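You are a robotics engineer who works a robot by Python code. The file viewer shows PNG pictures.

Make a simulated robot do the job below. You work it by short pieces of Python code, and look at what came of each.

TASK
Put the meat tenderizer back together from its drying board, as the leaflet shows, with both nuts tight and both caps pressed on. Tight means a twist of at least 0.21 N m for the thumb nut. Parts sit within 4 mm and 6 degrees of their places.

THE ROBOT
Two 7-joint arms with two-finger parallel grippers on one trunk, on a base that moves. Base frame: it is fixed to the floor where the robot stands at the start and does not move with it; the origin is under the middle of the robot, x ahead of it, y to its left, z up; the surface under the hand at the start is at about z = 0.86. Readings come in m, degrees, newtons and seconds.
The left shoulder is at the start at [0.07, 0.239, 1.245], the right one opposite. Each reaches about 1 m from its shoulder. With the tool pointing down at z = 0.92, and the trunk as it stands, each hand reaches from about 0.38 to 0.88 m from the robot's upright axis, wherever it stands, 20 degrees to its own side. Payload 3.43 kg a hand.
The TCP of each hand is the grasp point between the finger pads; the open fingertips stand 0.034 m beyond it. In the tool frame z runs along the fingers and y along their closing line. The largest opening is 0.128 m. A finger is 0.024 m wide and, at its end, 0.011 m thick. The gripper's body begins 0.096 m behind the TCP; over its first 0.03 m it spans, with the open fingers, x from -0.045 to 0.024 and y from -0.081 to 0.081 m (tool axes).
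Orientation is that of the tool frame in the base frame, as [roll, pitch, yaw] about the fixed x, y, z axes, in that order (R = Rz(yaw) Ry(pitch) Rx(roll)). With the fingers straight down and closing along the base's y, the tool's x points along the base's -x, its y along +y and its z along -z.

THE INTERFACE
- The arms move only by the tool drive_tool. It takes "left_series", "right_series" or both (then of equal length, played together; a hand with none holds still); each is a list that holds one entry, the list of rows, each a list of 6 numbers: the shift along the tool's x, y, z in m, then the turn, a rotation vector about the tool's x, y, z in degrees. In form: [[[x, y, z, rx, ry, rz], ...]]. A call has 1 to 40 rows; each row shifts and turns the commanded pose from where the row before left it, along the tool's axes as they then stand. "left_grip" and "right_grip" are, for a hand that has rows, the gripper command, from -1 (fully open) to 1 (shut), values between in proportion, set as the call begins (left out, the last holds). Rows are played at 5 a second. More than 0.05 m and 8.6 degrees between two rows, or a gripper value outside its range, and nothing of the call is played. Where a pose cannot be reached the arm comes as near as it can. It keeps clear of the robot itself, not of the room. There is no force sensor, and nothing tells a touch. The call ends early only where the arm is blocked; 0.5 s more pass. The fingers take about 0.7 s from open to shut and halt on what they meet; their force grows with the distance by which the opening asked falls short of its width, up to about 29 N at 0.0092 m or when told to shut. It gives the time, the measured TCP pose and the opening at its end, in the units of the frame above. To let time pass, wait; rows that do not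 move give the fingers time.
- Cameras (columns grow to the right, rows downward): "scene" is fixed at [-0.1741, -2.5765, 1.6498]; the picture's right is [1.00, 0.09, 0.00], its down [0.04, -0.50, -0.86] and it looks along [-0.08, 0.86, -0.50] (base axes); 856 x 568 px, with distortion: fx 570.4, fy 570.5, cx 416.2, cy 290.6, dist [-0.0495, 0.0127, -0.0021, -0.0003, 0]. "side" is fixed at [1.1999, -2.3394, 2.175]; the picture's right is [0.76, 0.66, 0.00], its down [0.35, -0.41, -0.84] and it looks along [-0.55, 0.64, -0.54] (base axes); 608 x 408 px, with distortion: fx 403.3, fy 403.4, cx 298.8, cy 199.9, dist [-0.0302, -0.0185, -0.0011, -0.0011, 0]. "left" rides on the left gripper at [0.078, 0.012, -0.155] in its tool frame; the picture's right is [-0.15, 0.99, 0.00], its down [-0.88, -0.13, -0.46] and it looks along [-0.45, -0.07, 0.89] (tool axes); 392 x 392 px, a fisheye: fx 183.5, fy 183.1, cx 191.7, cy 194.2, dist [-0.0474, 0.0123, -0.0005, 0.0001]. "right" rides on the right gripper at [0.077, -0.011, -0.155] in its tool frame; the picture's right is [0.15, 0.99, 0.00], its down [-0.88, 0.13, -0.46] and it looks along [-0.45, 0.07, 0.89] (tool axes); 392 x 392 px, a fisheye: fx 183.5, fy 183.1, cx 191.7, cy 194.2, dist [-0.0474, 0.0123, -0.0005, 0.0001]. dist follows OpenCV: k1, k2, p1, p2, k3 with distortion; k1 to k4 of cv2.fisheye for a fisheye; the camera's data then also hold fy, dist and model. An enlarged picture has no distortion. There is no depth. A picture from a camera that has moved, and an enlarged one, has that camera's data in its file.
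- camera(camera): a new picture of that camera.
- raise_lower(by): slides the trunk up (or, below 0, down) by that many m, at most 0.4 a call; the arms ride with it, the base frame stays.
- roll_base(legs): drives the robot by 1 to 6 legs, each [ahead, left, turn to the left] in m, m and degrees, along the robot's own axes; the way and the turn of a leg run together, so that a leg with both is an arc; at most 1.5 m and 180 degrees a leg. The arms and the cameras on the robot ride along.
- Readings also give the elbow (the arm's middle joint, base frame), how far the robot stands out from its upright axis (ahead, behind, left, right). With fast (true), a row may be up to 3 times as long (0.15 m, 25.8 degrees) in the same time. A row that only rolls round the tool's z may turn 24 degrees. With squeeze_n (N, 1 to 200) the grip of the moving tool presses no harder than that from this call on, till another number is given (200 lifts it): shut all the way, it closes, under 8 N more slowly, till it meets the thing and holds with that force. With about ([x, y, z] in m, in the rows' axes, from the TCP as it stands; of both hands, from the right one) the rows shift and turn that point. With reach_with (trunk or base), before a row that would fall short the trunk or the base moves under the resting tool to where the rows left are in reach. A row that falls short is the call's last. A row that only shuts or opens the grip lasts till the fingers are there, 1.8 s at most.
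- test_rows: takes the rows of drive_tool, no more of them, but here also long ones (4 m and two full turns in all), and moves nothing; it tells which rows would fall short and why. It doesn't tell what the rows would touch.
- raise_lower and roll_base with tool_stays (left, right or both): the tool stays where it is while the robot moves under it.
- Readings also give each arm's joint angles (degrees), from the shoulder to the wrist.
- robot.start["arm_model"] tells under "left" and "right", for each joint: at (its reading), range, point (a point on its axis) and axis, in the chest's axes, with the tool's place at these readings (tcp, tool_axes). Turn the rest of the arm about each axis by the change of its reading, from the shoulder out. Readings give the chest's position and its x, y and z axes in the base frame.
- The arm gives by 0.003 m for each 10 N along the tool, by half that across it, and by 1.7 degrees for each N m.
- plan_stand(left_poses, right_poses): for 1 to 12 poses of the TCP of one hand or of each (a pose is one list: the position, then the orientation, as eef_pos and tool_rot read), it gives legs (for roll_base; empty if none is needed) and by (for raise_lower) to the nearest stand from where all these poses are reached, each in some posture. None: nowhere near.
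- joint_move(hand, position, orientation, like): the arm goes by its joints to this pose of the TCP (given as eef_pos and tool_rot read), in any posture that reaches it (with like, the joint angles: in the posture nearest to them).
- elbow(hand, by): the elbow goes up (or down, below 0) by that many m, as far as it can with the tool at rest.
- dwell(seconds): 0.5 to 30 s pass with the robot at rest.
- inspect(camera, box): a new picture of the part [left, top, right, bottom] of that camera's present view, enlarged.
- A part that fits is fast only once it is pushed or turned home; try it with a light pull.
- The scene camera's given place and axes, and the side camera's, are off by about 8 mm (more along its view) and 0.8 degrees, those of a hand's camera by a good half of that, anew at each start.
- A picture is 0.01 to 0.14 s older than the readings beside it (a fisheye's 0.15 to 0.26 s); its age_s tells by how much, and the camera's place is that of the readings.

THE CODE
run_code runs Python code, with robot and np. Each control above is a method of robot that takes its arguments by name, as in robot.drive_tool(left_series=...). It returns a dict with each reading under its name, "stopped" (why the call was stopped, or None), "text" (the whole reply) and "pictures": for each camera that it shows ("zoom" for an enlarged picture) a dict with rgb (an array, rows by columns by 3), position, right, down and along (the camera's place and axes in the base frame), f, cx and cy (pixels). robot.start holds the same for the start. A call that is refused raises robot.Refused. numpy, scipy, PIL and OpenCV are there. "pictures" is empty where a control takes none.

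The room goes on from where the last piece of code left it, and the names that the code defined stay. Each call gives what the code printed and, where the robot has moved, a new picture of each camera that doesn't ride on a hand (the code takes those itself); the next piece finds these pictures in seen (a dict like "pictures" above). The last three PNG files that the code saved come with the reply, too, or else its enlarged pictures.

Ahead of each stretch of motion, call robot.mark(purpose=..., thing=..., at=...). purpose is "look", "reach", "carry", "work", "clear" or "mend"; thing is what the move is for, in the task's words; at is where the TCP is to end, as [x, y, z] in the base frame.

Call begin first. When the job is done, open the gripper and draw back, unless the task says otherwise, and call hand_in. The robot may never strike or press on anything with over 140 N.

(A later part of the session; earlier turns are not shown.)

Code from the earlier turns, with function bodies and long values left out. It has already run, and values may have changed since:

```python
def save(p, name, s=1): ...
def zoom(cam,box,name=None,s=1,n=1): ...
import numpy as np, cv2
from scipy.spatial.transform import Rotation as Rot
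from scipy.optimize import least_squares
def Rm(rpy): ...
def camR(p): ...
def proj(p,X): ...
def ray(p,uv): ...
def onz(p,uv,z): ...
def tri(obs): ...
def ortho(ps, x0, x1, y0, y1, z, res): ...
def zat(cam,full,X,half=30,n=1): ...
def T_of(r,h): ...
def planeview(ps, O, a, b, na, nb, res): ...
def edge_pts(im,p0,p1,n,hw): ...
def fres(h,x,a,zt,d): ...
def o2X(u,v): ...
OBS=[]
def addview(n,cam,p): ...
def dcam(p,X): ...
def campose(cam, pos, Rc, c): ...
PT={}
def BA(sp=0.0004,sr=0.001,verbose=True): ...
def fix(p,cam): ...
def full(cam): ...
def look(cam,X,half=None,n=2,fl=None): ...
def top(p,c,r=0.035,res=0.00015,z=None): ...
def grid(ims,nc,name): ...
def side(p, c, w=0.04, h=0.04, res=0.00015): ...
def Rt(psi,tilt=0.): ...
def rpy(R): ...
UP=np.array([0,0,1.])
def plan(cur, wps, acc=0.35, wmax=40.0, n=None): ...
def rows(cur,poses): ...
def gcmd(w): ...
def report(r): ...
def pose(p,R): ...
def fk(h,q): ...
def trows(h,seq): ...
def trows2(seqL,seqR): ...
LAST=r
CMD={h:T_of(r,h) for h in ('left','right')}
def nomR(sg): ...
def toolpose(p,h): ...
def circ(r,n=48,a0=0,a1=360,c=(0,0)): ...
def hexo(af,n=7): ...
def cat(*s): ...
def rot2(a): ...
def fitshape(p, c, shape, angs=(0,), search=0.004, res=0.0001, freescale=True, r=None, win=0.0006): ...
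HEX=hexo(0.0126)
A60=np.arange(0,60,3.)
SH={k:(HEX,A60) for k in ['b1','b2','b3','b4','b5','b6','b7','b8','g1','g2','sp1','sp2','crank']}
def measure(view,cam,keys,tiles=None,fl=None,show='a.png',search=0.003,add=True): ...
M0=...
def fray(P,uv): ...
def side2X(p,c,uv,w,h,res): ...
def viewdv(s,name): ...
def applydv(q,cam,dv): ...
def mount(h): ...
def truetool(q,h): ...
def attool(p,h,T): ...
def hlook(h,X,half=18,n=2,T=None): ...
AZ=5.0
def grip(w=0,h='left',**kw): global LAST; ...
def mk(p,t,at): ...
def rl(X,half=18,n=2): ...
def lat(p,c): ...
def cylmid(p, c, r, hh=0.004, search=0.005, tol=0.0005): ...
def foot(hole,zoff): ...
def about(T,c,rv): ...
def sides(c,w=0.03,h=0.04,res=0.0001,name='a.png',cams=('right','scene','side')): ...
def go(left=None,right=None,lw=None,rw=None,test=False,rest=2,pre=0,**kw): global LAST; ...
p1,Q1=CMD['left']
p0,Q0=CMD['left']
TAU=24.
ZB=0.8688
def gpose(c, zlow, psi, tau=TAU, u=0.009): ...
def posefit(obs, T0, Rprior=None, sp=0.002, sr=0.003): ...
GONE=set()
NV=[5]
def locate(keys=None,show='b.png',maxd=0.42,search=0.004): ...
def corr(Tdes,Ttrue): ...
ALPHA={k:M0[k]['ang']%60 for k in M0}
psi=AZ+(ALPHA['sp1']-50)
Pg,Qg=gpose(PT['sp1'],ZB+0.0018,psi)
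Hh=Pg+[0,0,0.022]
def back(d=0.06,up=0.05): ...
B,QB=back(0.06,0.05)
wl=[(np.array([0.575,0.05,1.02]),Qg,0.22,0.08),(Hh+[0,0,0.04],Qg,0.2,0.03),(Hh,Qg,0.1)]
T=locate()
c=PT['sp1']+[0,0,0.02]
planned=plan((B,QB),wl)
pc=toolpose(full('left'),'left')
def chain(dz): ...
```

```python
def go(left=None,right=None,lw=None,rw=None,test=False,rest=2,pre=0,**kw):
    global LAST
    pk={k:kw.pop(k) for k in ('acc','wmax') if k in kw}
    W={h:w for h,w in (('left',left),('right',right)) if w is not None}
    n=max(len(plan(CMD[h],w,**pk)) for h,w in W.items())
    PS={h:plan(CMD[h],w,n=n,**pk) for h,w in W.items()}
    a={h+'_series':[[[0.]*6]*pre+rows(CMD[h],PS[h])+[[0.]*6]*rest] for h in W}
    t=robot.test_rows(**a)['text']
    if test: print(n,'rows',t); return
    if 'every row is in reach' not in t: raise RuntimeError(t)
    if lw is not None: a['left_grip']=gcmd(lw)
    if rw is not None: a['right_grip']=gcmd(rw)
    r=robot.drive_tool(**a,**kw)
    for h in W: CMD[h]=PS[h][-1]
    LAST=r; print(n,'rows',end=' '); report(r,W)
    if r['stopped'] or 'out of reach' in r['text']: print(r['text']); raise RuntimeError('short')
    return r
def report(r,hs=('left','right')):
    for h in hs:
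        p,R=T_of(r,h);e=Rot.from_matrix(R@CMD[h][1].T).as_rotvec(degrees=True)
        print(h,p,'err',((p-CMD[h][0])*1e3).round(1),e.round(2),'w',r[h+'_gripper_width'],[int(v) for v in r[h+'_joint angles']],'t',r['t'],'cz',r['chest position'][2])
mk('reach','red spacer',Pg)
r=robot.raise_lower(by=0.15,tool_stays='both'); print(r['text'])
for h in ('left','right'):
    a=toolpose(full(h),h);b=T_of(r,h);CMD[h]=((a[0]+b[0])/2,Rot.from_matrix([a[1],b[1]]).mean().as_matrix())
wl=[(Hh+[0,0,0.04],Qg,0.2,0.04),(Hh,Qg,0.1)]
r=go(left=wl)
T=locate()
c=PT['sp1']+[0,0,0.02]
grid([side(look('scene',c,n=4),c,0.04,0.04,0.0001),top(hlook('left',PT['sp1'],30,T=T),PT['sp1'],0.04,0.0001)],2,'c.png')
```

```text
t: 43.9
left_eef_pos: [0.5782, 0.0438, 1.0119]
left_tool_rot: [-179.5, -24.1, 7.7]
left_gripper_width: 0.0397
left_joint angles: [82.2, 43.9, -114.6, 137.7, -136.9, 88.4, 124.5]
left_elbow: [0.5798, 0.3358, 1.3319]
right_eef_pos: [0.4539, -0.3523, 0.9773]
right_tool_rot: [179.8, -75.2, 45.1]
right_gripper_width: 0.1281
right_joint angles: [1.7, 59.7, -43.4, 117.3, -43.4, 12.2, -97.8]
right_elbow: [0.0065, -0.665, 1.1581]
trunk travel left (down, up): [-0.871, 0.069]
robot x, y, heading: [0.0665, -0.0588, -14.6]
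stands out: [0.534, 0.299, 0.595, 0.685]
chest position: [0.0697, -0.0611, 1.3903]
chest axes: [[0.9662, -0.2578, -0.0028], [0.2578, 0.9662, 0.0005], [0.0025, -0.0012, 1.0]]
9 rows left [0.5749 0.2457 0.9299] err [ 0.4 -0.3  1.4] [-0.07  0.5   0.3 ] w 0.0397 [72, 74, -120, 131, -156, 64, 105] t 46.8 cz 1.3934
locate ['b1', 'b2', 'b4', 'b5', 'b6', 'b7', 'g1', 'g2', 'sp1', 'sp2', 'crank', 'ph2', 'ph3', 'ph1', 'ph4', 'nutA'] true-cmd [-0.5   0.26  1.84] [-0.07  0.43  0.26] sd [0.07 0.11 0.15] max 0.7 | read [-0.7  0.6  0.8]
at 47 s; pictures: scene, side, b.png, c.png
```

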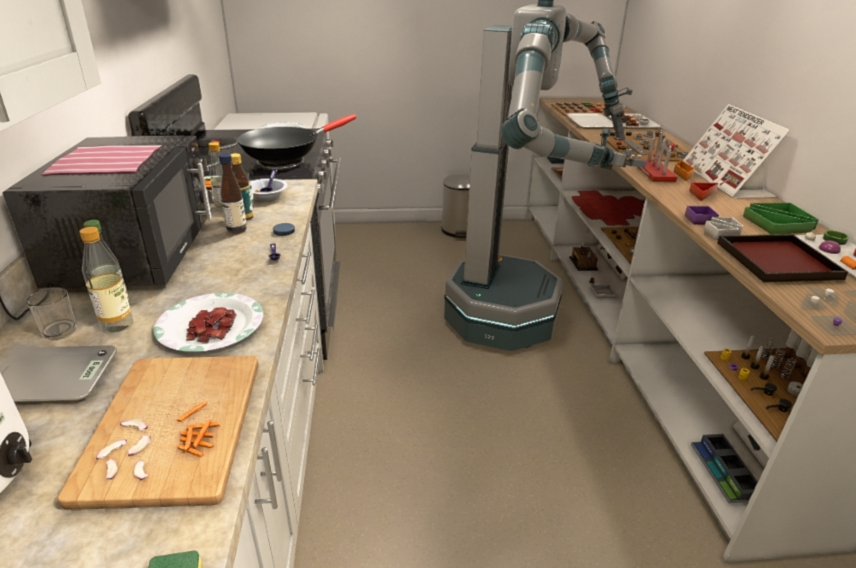

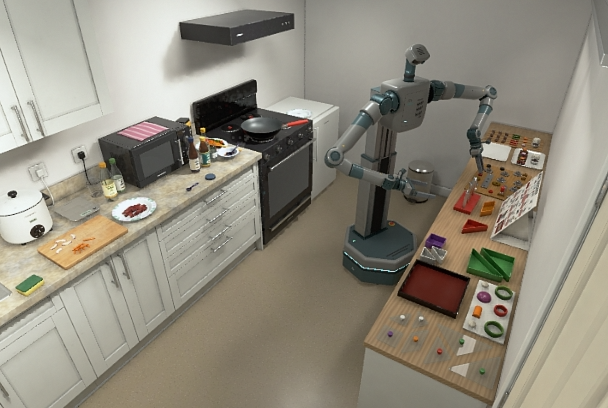

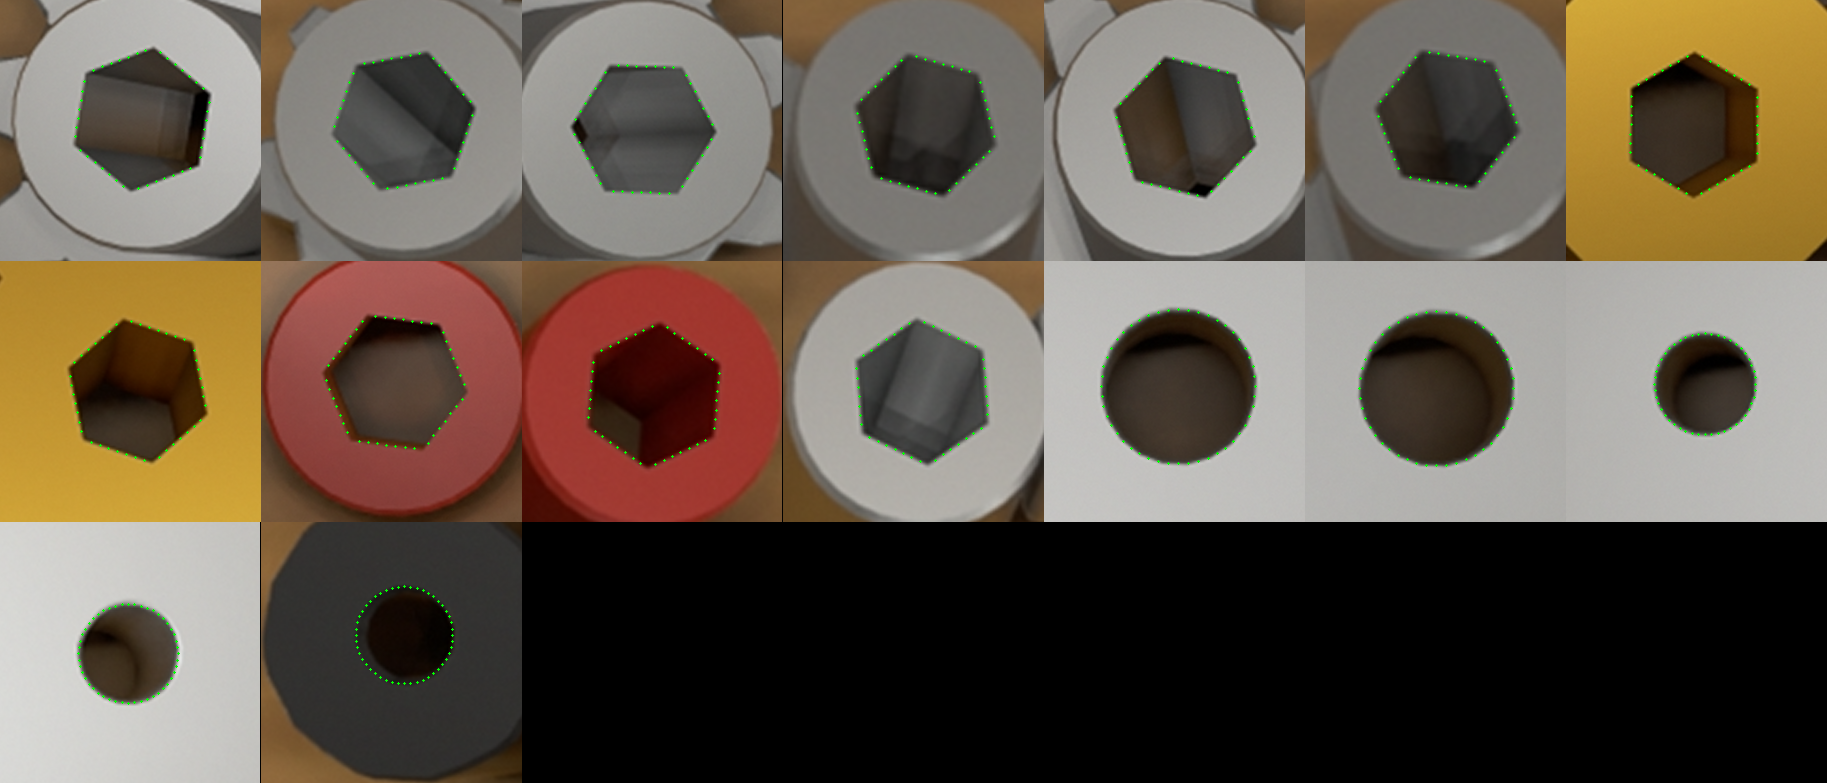

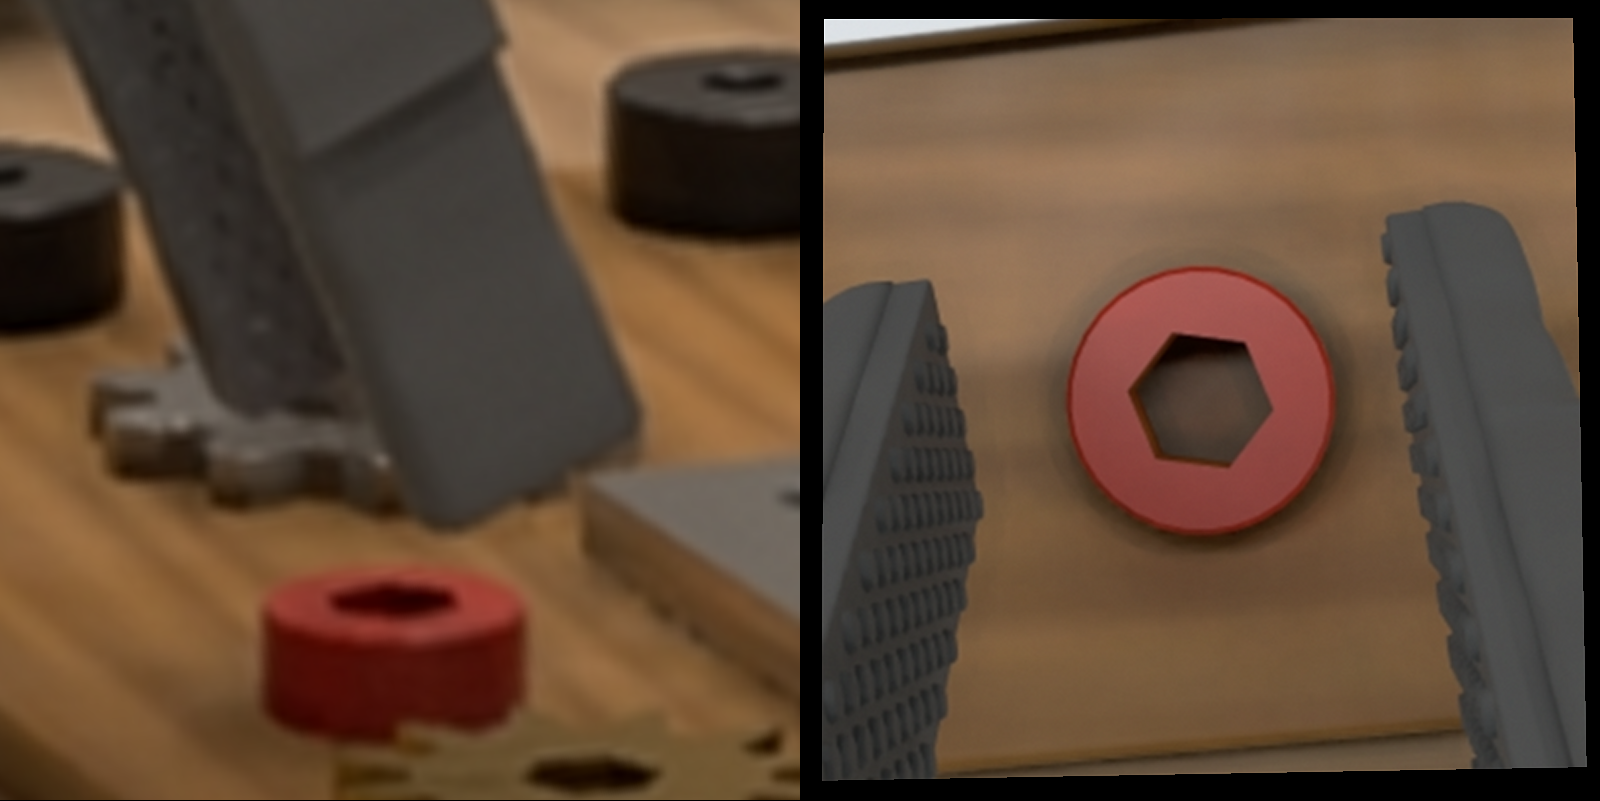

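```python
ZB=0.869
TIP={'L':np.r_[PT['hL'][:2],1.0406],'R':np.r_[PT['hR'][:2],1.0165]}
HEXT={'L':35.,'R':50.}
def pick(k,T,zlow,psi,tau=TAU,u=0.009,w=None):
    global HELD
    Td=gpose(PT[k],zlow,psi,tau,u); Tc=corr(Td,T)
    go(left=[(Tc[0],Tc[1],0.05)],rest=1,lw=w)
    r=grip(0); GONE.add(k)
    HELD=dict(k=k,c=(PT[k]-Td[0])@Td[1],up=UP@Td[1],psi=psi,tau=tau)   # bore's top centre and axis in tool axes
    return Tc
def holdpose(ctop,psi):
    R=Rt(psi,HELD['tau']);return np.array(ctop)-R@HELD['c'],R
Tc=pick('sp1',T,ZB+0.0015,psi)
ERR={'A':(np.array([0.0,0.0,0.0]),np.array([0,0.2,0.2]))}
def tocmd(Td,e): return Td[0]-e[0],Rot.from_rotvec(-e[1],degrees=True).as_matrix()@Td[1]
HT=0.0113
Hh,Qh=tocmd(holdpose(TIP['R']+[0,0,HT+0.006],AZ),ERR['A'])
mk('carry','red spacer',Hh-[0,0,0.137])
wl=[(Tc[0]+[0,0,0.05],Tc[1],0.12,0.025),(np.array([0.59,0.0,1.085]),Qh,0.22,0.06),(np.array([0.60,-0.165,1.085]),Qh,0.2,0.03),(Hh+[0,0,0.015],Qh,0.1,0.01),(Hh,Qh,0.05)]
r=go(left=wl)
T=locate()
def held(T,ctop=None,r=0.018,res=0.00005):
    c=T[0]+T[1]@HELD['c'];p=hlook('left',c,18,3,T=T)
    f=fitshape(p,c,HEX,A60,search=0.003,res=0.00005,r=r);return f,p
f,p=held(T);print(f['c'],f['ang'],f['scale'],f['inl'],'vs tip',(f['c']-TIP['R'])*1e3)
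grid([f['vis'],top(p,TIP['R'],0.018,0.00005)],2,'c.png')
sides(TIP['R'],0.03,0.035,0.0001)
```

```text
3 rows left [0.5742 0.2436 0.9074] err [-0.8 -2.1  2.8] [-0.25  0.4   0.48] w 0.0397 [65, 72, -117, 128, -159, 63, 107] t 47.9 cz 1.3938
grip 0.0249 None 48.5
18 rows left [ 0.6415 -0.1732  1.0632] err [-0.4 -0.1  3.1] [-0.   0.2  0.3] w 0.0249 [82, 17, -99, 110, -122, 91, 115] t 53.3 cz 1.394
nothing seen
[ 0.6515 -0.1716  1.0338] 50.11902104011026 0.9368259056601065 0.5714285714285714 vs tip [ 0.6262  0.6294 17.3315]
at 53 s; pictures: scene, side, c.png, a.png
```

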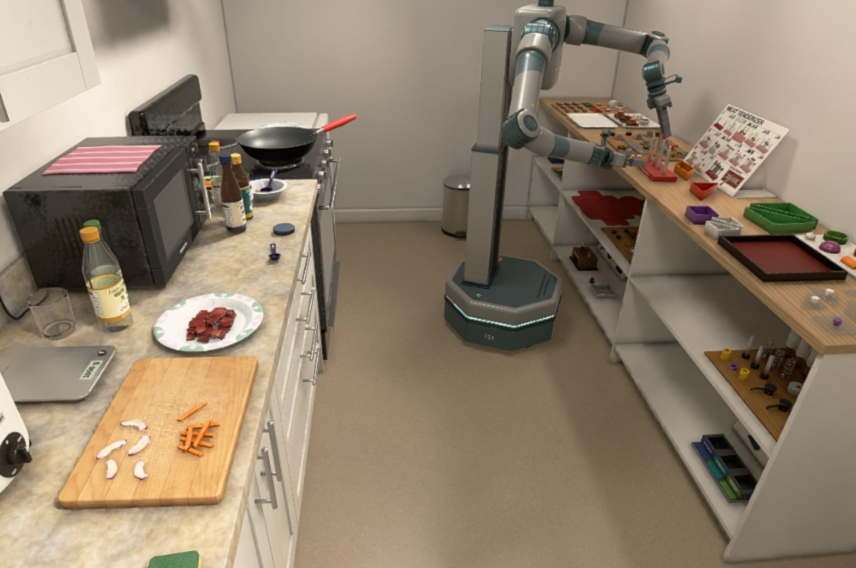

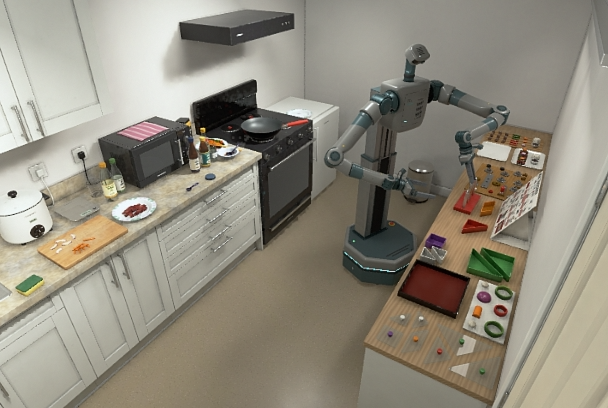

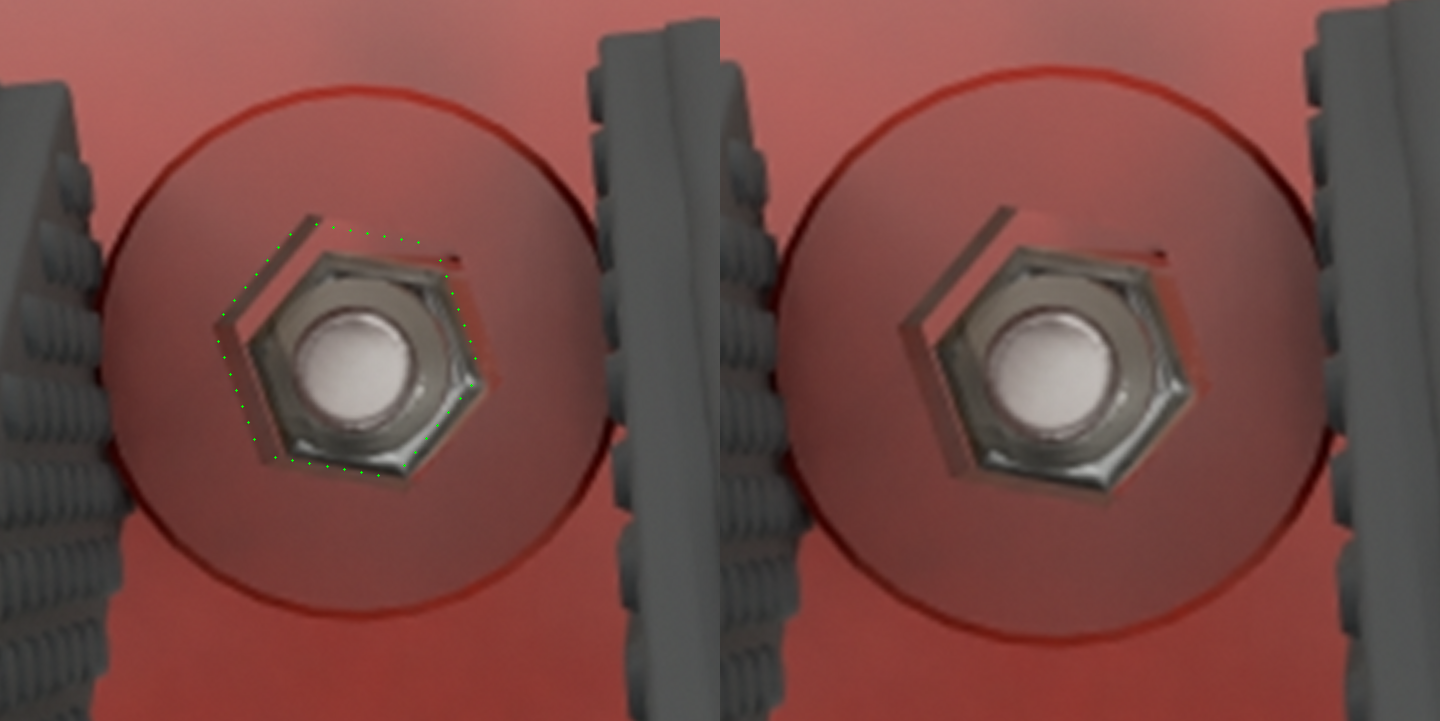

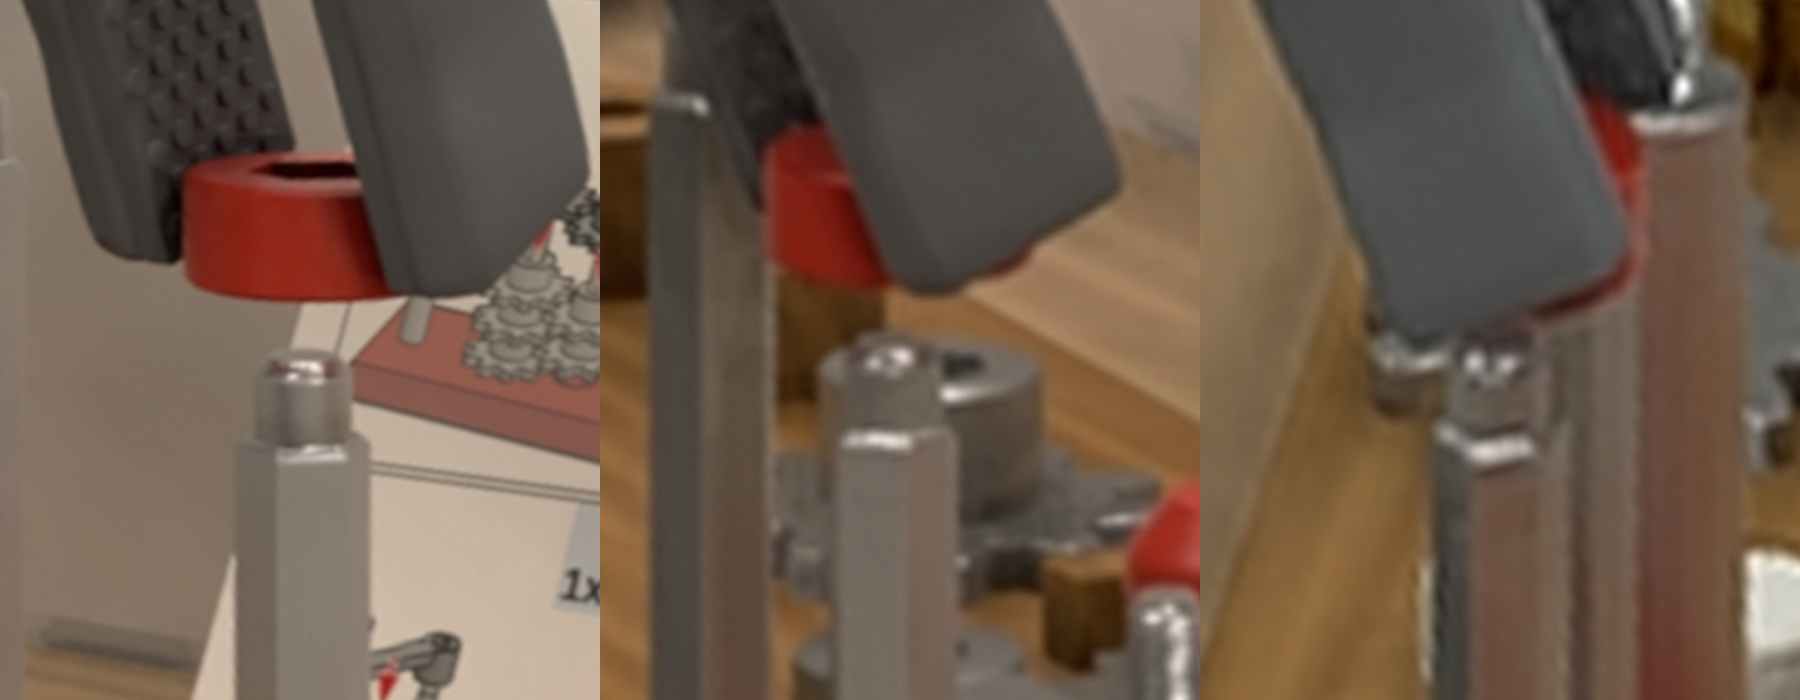

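```python
def boreview(T,gap,h,rtop=0.0131,name='c.png',hexang=None,tipr=0.00295):
    # gap: height of the part's underside above the shaft's tip (may be below 0)
    c=T[0]+T[1]@HELD['c'];p=hlook('left',c,16,4,T=T)
    arcs=cat(circ(rtop,24,HELD.get('pp',AZ)-55,HELD.get('pp',AZ)+55),circ(rtop,24,HELD.get('pp',AZ)+125,HELD.get('pp',AZ)+235))
    f=fitshape(p,c,arcs,search=0.002,res=0.00005,r=0.016,win=0.0002)
    ct=c-UP*(h+gap)
    g=fitshape(p,ct,circ(tipr),search=0.003,res=0.00005,r=0.016,win=0.0002)
    hx=fitshape(p,g['c']-UP*0.0097,hexo(0.012),A60,search=0.0004,res=0.00005,r=0.016,win=0.00015)
    print('ring',((f['c']-c)*1e3).round(2),'sc %.3f inl %.2f'%(f['scale'],f['inl']),'| tip-ring',((g['c']-f['c'])[:2]*1e3).round(2),'sc %.3f inl %.2f'%(g['scale'],g['inl']),'| hex-ring',((hx['c']-f['c'])[:2]*1e3).round(2),'ang %.1f sc %.3f inl %.2f'%(hx['ang'],hx['scale'],hx['inl']))
    grid([f['vis'],g['vis'],hx['vis']],3,name);return f,g,hx
f,g,hx=boreview(CMD['left'],0.0073,HT)
T=locate(maxd=0.52,search=0.005)
```

```text
ring [0.66 0.13 0.  ] sc 1.002 inl 1.00 | tip-ring [-1.25  1.46] sc 0.982 inl 0.88 | hex-ring [-1.38  1.5 ] ang 49.9 sc 0.995 inl 1.00
locate ['b4', 'b8', 'g1', 'sp2', 'crank'] true-cmd [ 0.37 -0.92  1.73] [-0.05  0.22  0.21] sd [0.63 0.51 0.79] max 0.4 | read [-0.9  0.3  0.6]
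at 53 s; pictures: c.png, b.png
```

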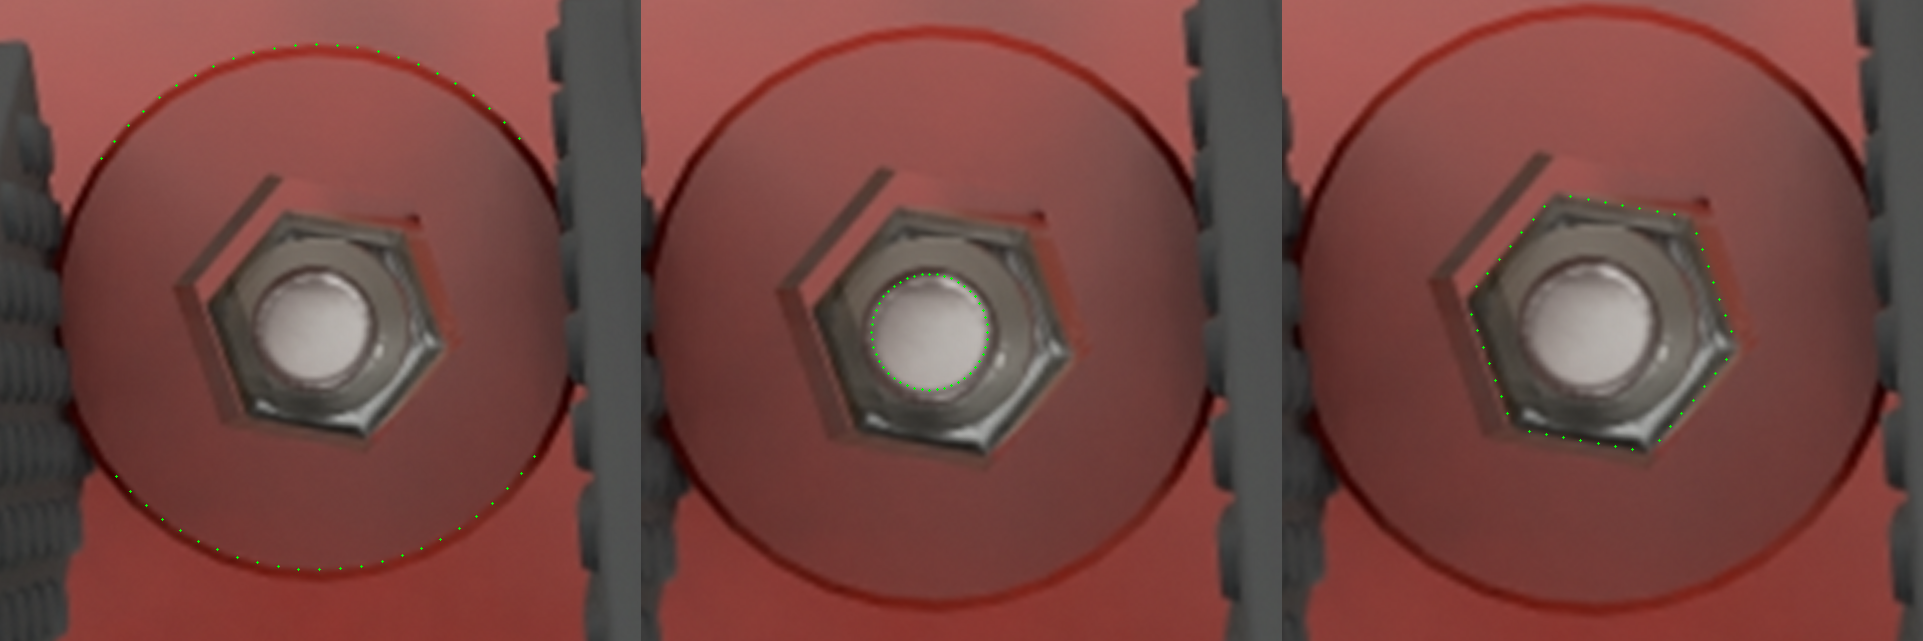

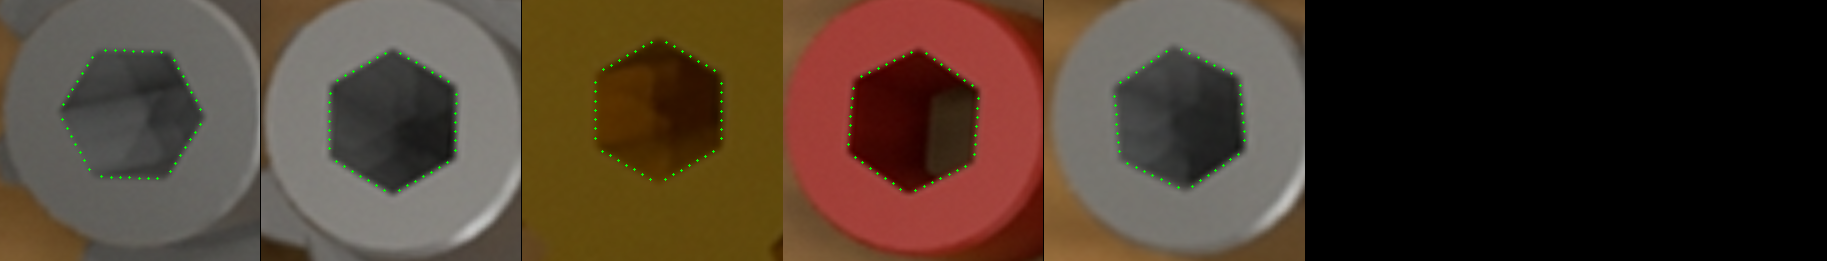

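```python
def nudge(d,dz,v=0.02,first=0.003,dpsi=0,**kw):
    p,Q=CMD['left'];c=p+Q@HELD['c'];p,Q=about((p,Q),c,[0,0,dpsi]);p=p+np.r_[d[0],d[1],0]
    w=[(p-UP*first,Q,0.015),(p-UP*dz,Q,v)] if dz>first else [(p-UP*dz,Q,v)]
    return go(left=w,**kw)
r=nudge([-0.00105,0.00148],0.0130)
f,g,hx=boreview(CMD['left'],-0.0057,HT,rtop=0.0134)
sides(TIP['R'],0.03,0.035,0.0001,cams=('right','scene'))
```

```text
4 rows left [ 0.6416 -0.1717  1.0489] err [ 0.8 -0.1  1.8] [-0.   0.2  0.3] w 0.0249 [81, 17, -100, 110, -124, 90, 115] t 54.6 cz 1.394
ring [0.38 0.1  0.  ] sc 0.998 inl 1.00 | tip-ring [ 0.01 -1.48] sc 1.036 inl 0.92 | hex-ring [-0.41 -1.5 ] ang 49.8 sc 0.992 inl 0.83
at 55 s; pictures: scene, side, c.png, a.png
```

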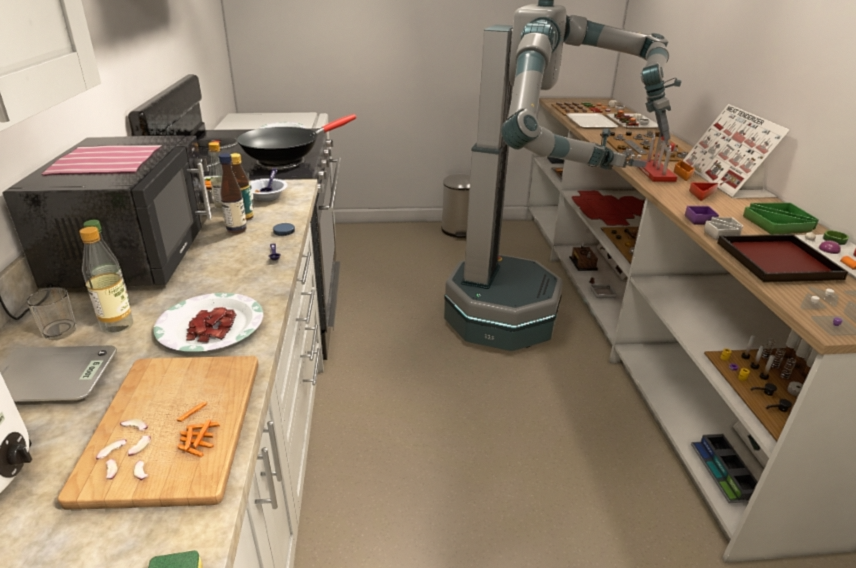

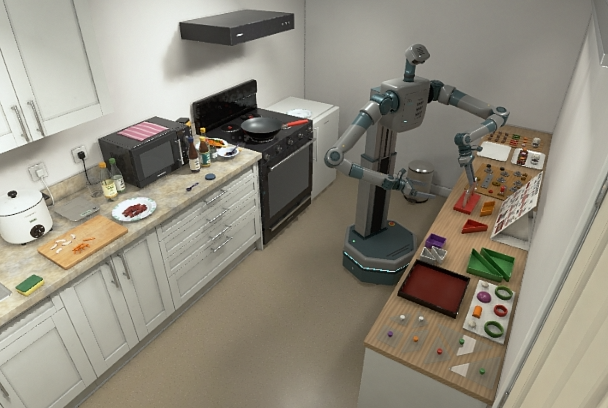

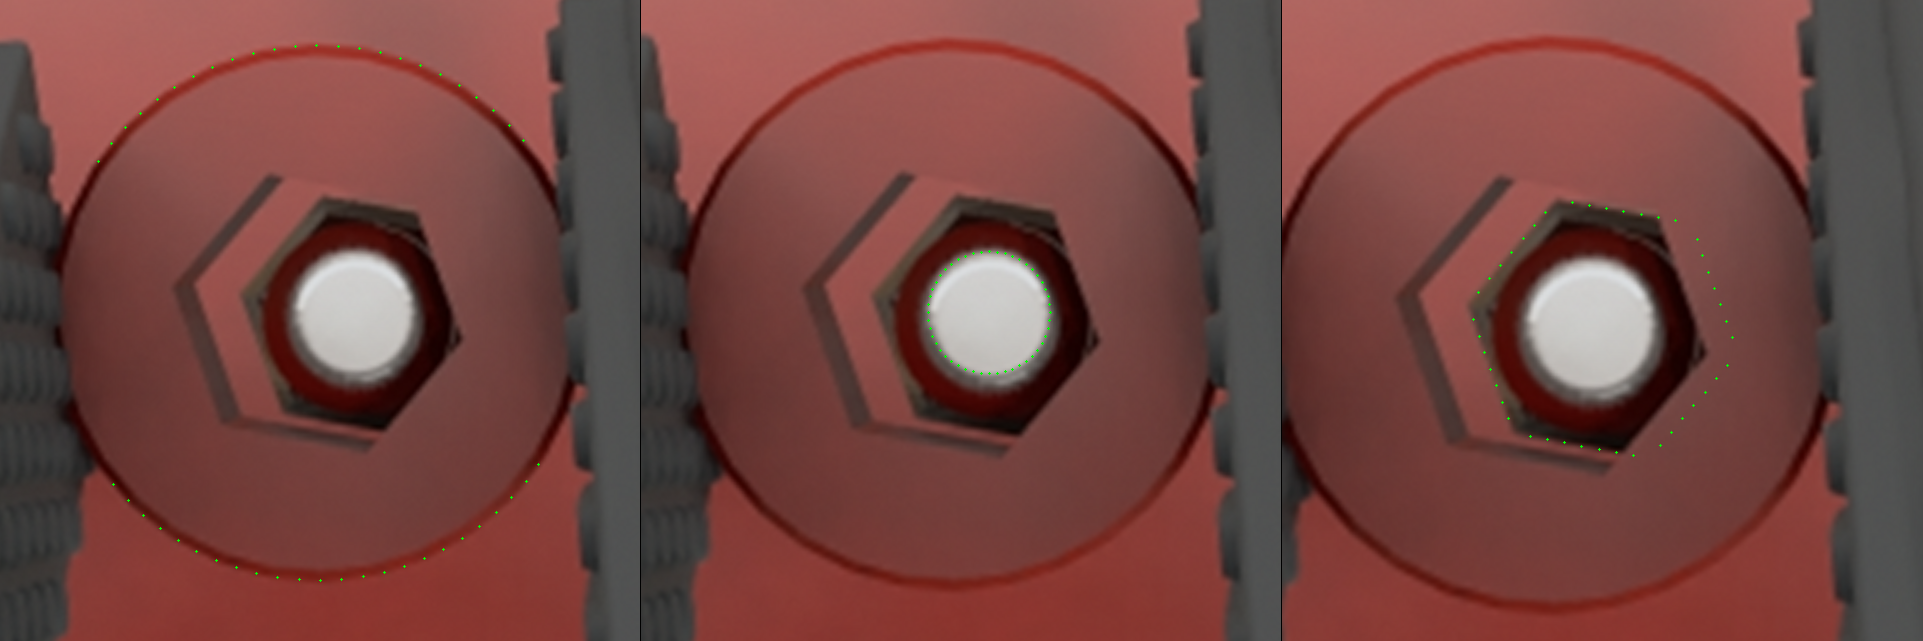

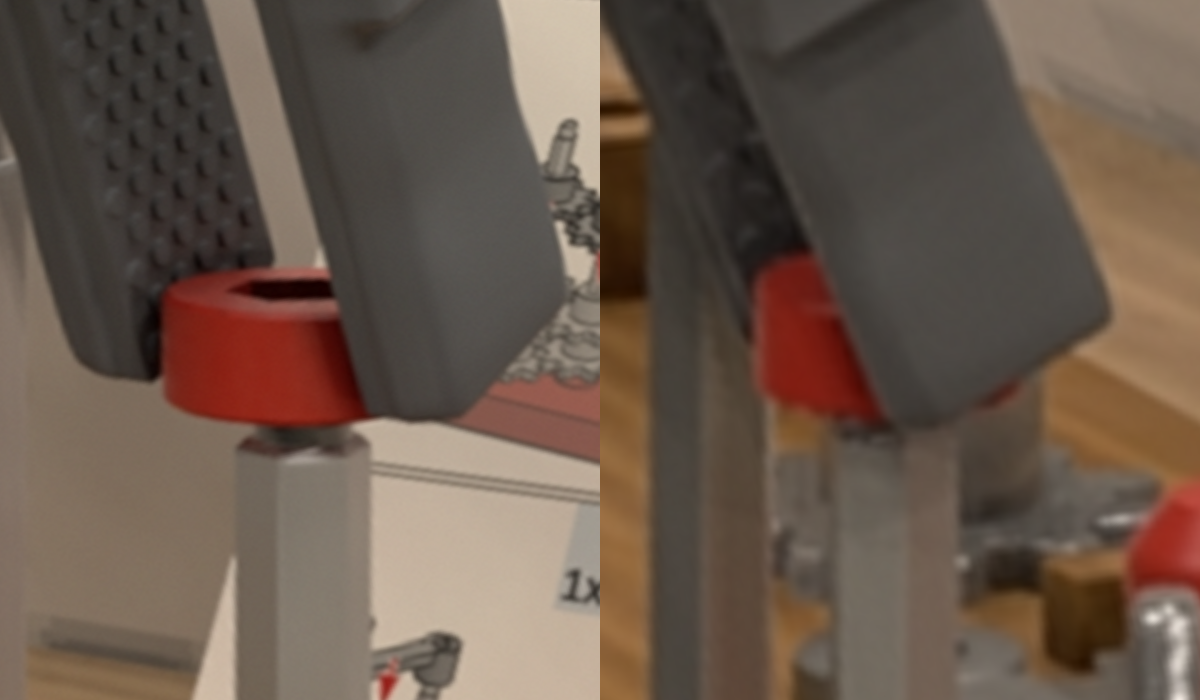

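```python
r=robot.dwell(seconds=0.5); report(r)
f,g,hx=boreview(CMD['left'],-0.0057,HT,rtop=0.0134)
```

```text
left [ 0.6413 -0.1717  1.0488] err [ 0.5 -0.1  1.7] [-0.   0.2  0.2] w 0.0249 [81, 17, -100, 110, -123, 90, 115] t 55.1 cz 1.394
right [ 0.453  -0.3526  0.9783] err [-1.3  0.2  0. ] [0.02 0.14 0.04] w 0.1281 [1, 59, -42, 117, -44, 12, -97] t 55.1 cz 1.394
ring [0.37 0.09 0.  ] sc 0.998 inl 1.00 | tip-ring [ 0.67 -1.2 ] sc 1.046 inl 0.98 | hex-ring [ 0.26 -1.19] ang 49.6 sc 0.993 inl 0.93
at 55 s; pictures: scene, side, c.png
```

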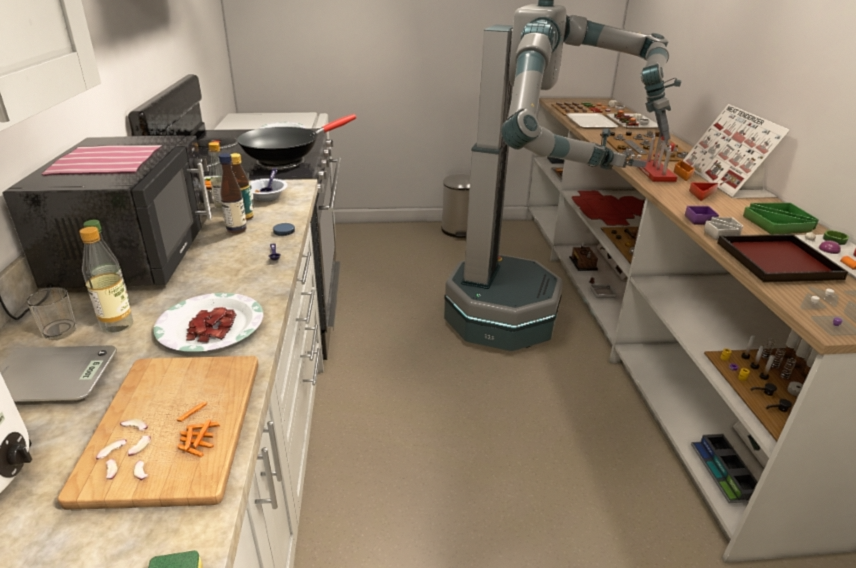

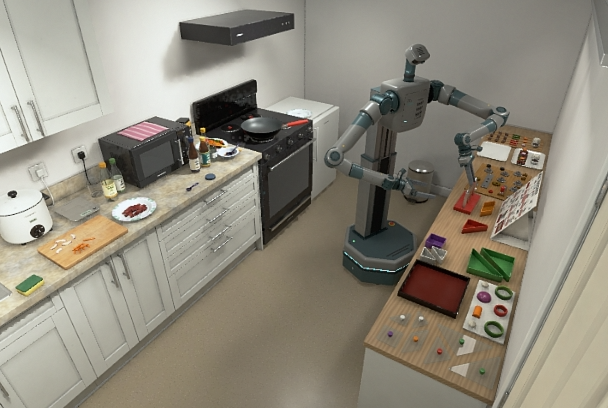

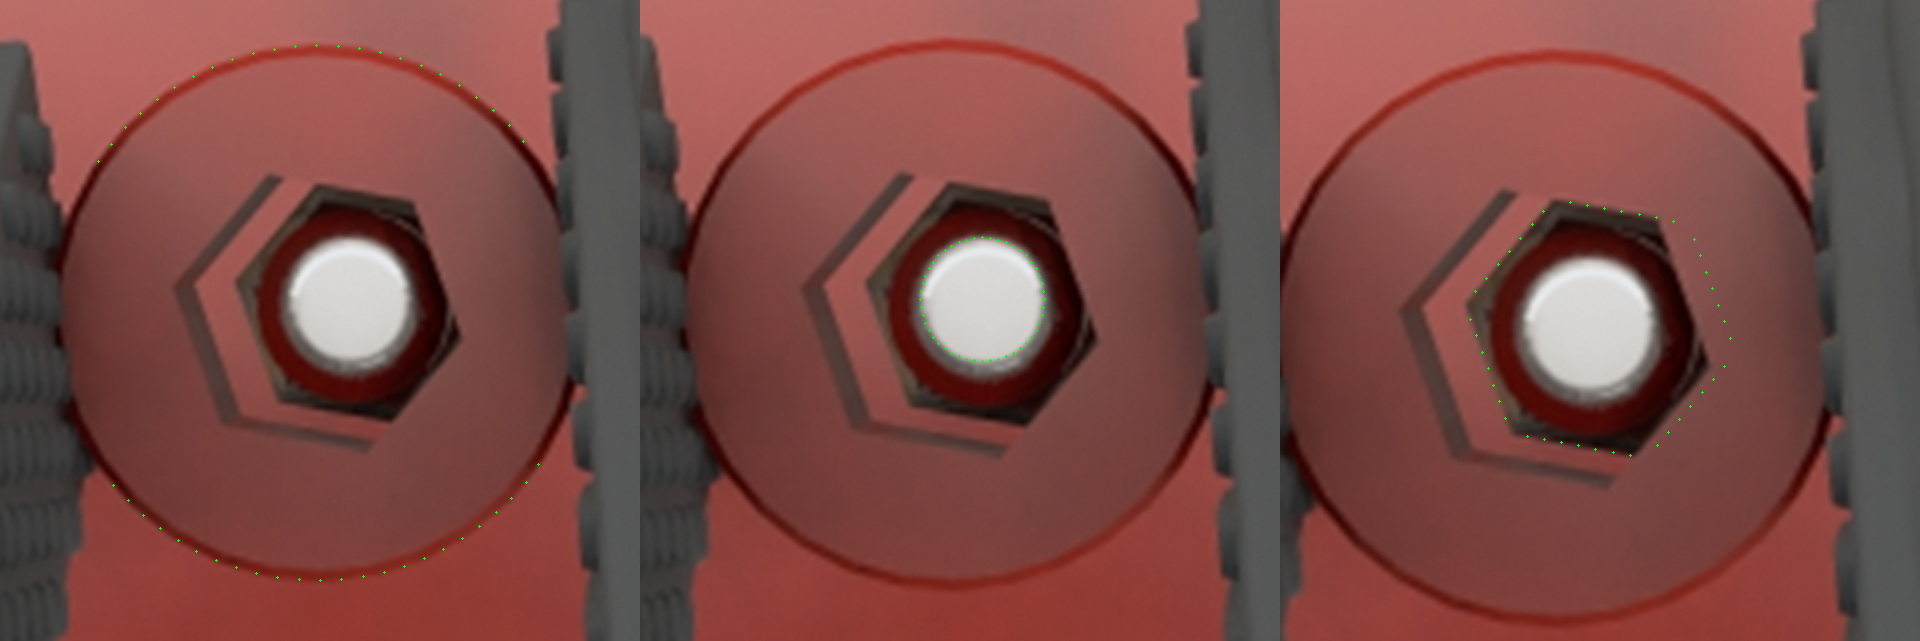

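```python
def hold(n=1): return robot.drive_tool(left_series=[[[0.]*6]*n])
for i in range(4):
    r=hold(1); print(r['t'],end=' '); f,g,hx=boreview(CMD['left'],-0.0057,HT,rtop=0.0134)
```

```text
55.4 ring [0.37 0.1  0.  ] sc 0.999 inl 1.00 | tip-ring [ 0.7  -1.21] sc 1.046 inl 0.96 | hex-ring [ 0.28 -1.18] ang 50.0 sc 0.991 inl 0.90
55.7 ring [0.37 0.09 0.  ] sc 0.999 inl 1.00 | tip-ring [ 0.67 -1.22] sc 1.047 inl 0.94 | hex-ring [ 0.25 -1.19] ang 49.7 sc 0.991 inl 0.88
56.0 ring [0.37 0.1  0.  ] sc 0.999 inl 1.00 | tip-ring [ 0.66 -1.23] sc 1.047 inl 0.94 | hex-ring [ 0.25 -1.24] ang 49.9 sc 0.995 inl 0.88
56.3 ring [0.38 0.09 0.  ] sc 0.998 inl 1.00 | tip-ring [ 0.65 -1.23] sc 1.047 inl 0.94 | hex-ring [ 0.24 -1.23] ang 49.7 sc 0.994 inl 0.79
at 56 s; pictures: scene, side, c.png
```

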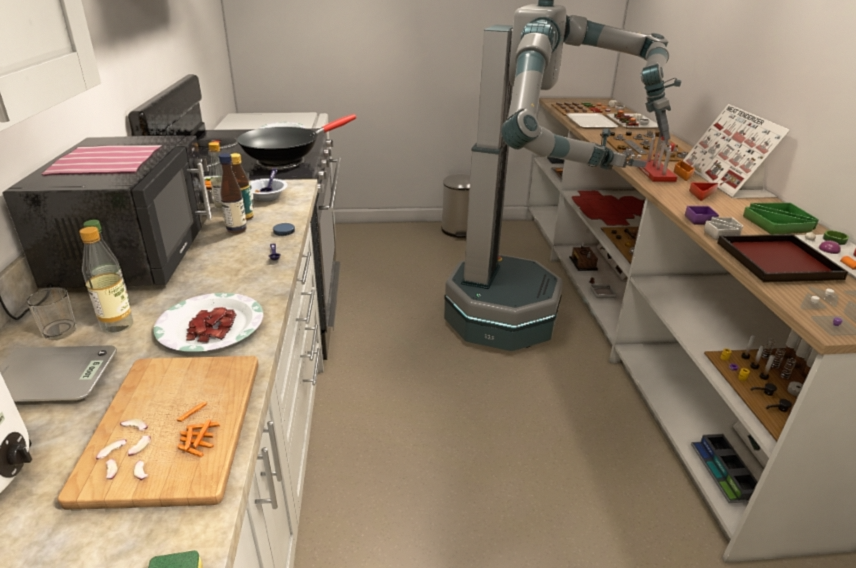

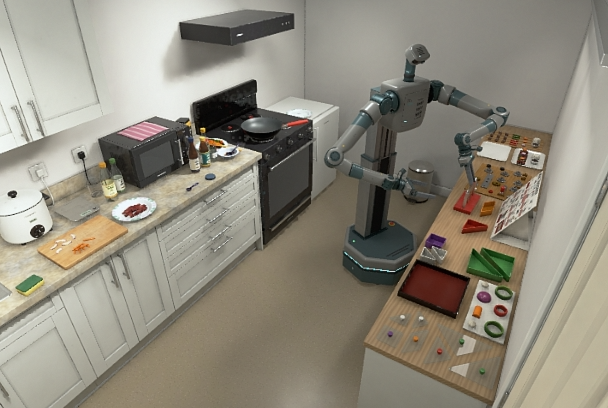

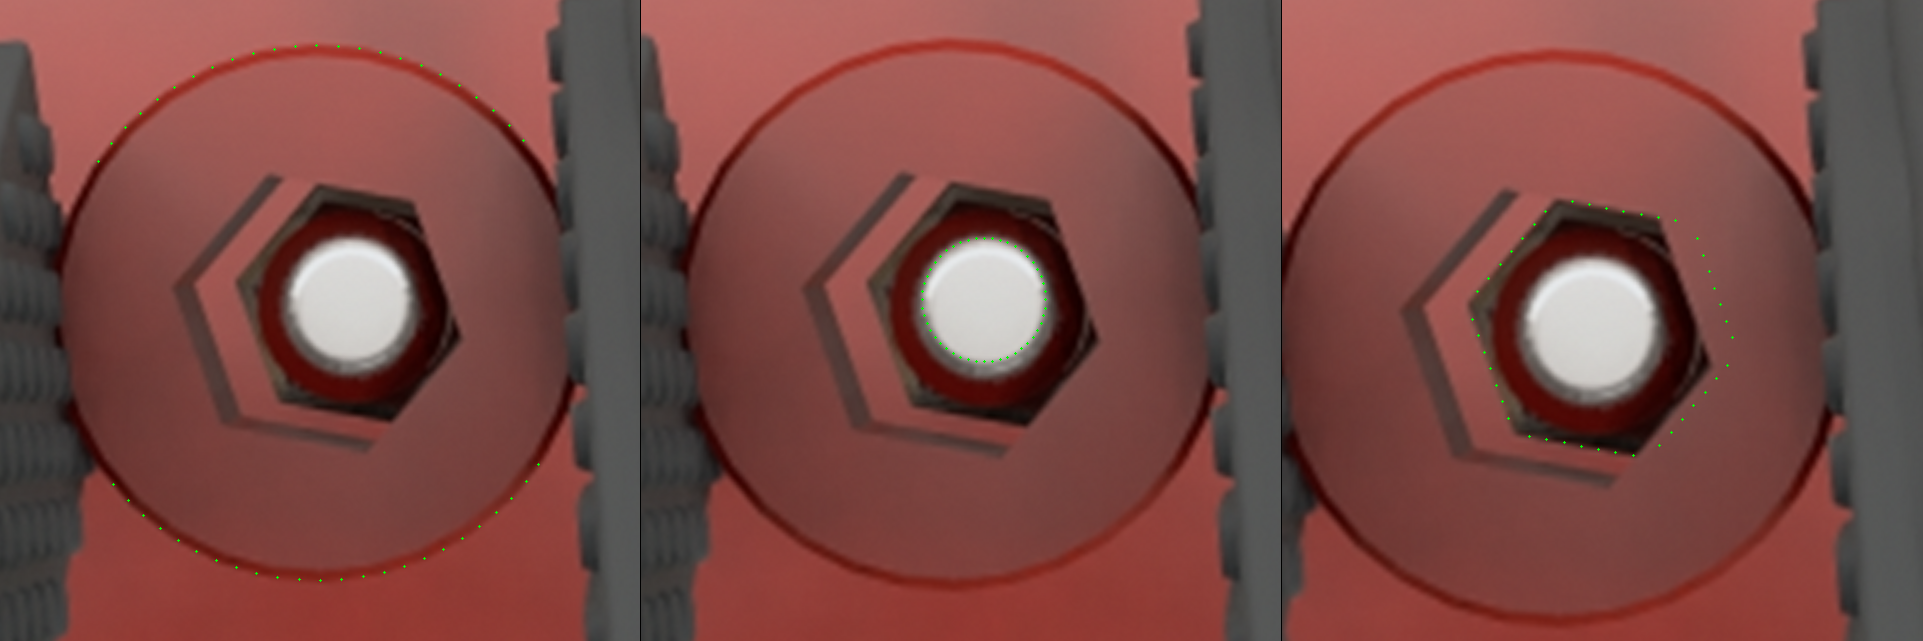

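```python
def ease(d,dz,dpsi=0,v=0.010,rest=4):
    p,Q=CMD['left'];c=p+Q@HELD['c'];p,Q=about((p,Q),c,[0,0,dpsi]);p=p+np.r_[d[0],d[1],0]
    ps_=[(p,Q),(p,Q)]+[(p-UP*z,Q) for z in np.linspace(0,dz,int(np.ceil(dz/(v*0.2)))+1)[1:]]
    global LAST
    r=robot.drive_tool(left_series=[rows(CMD['left'],ps_)+[[0.]*6]*rest]);CMD['left']=ps_[-1];LAST=r;report(r,['left']);return r
r=ease([0.0003,-0.0012],0.008)
f,g,hx=boreview(CMD['left'],-0.0137,HT,rtop=0.0134)
sides(TIP['R'],0.03,0.035,0.0001,cams=('right','scene'))
```

```text
left [ 0.6397 -0.1731  1.0413] err [-1.4 -0.3  2.2] [-0.01  0.3   0.2 ] w 0.0249 [80, 17, -100, 109, -124, 90, 115] t 58.4 cz 1.394
ring [0.37 0.09 0.  ] sc 0.998 inl 1.00 | tip-ring [0.04 0.26] sc 1.015 inl 0.67 | hex-ring [-0.25  0.16] ang 50.0 sc 1.000 inl 0.86
at 58 s; pictures: scene, side, c.png, a.png
```

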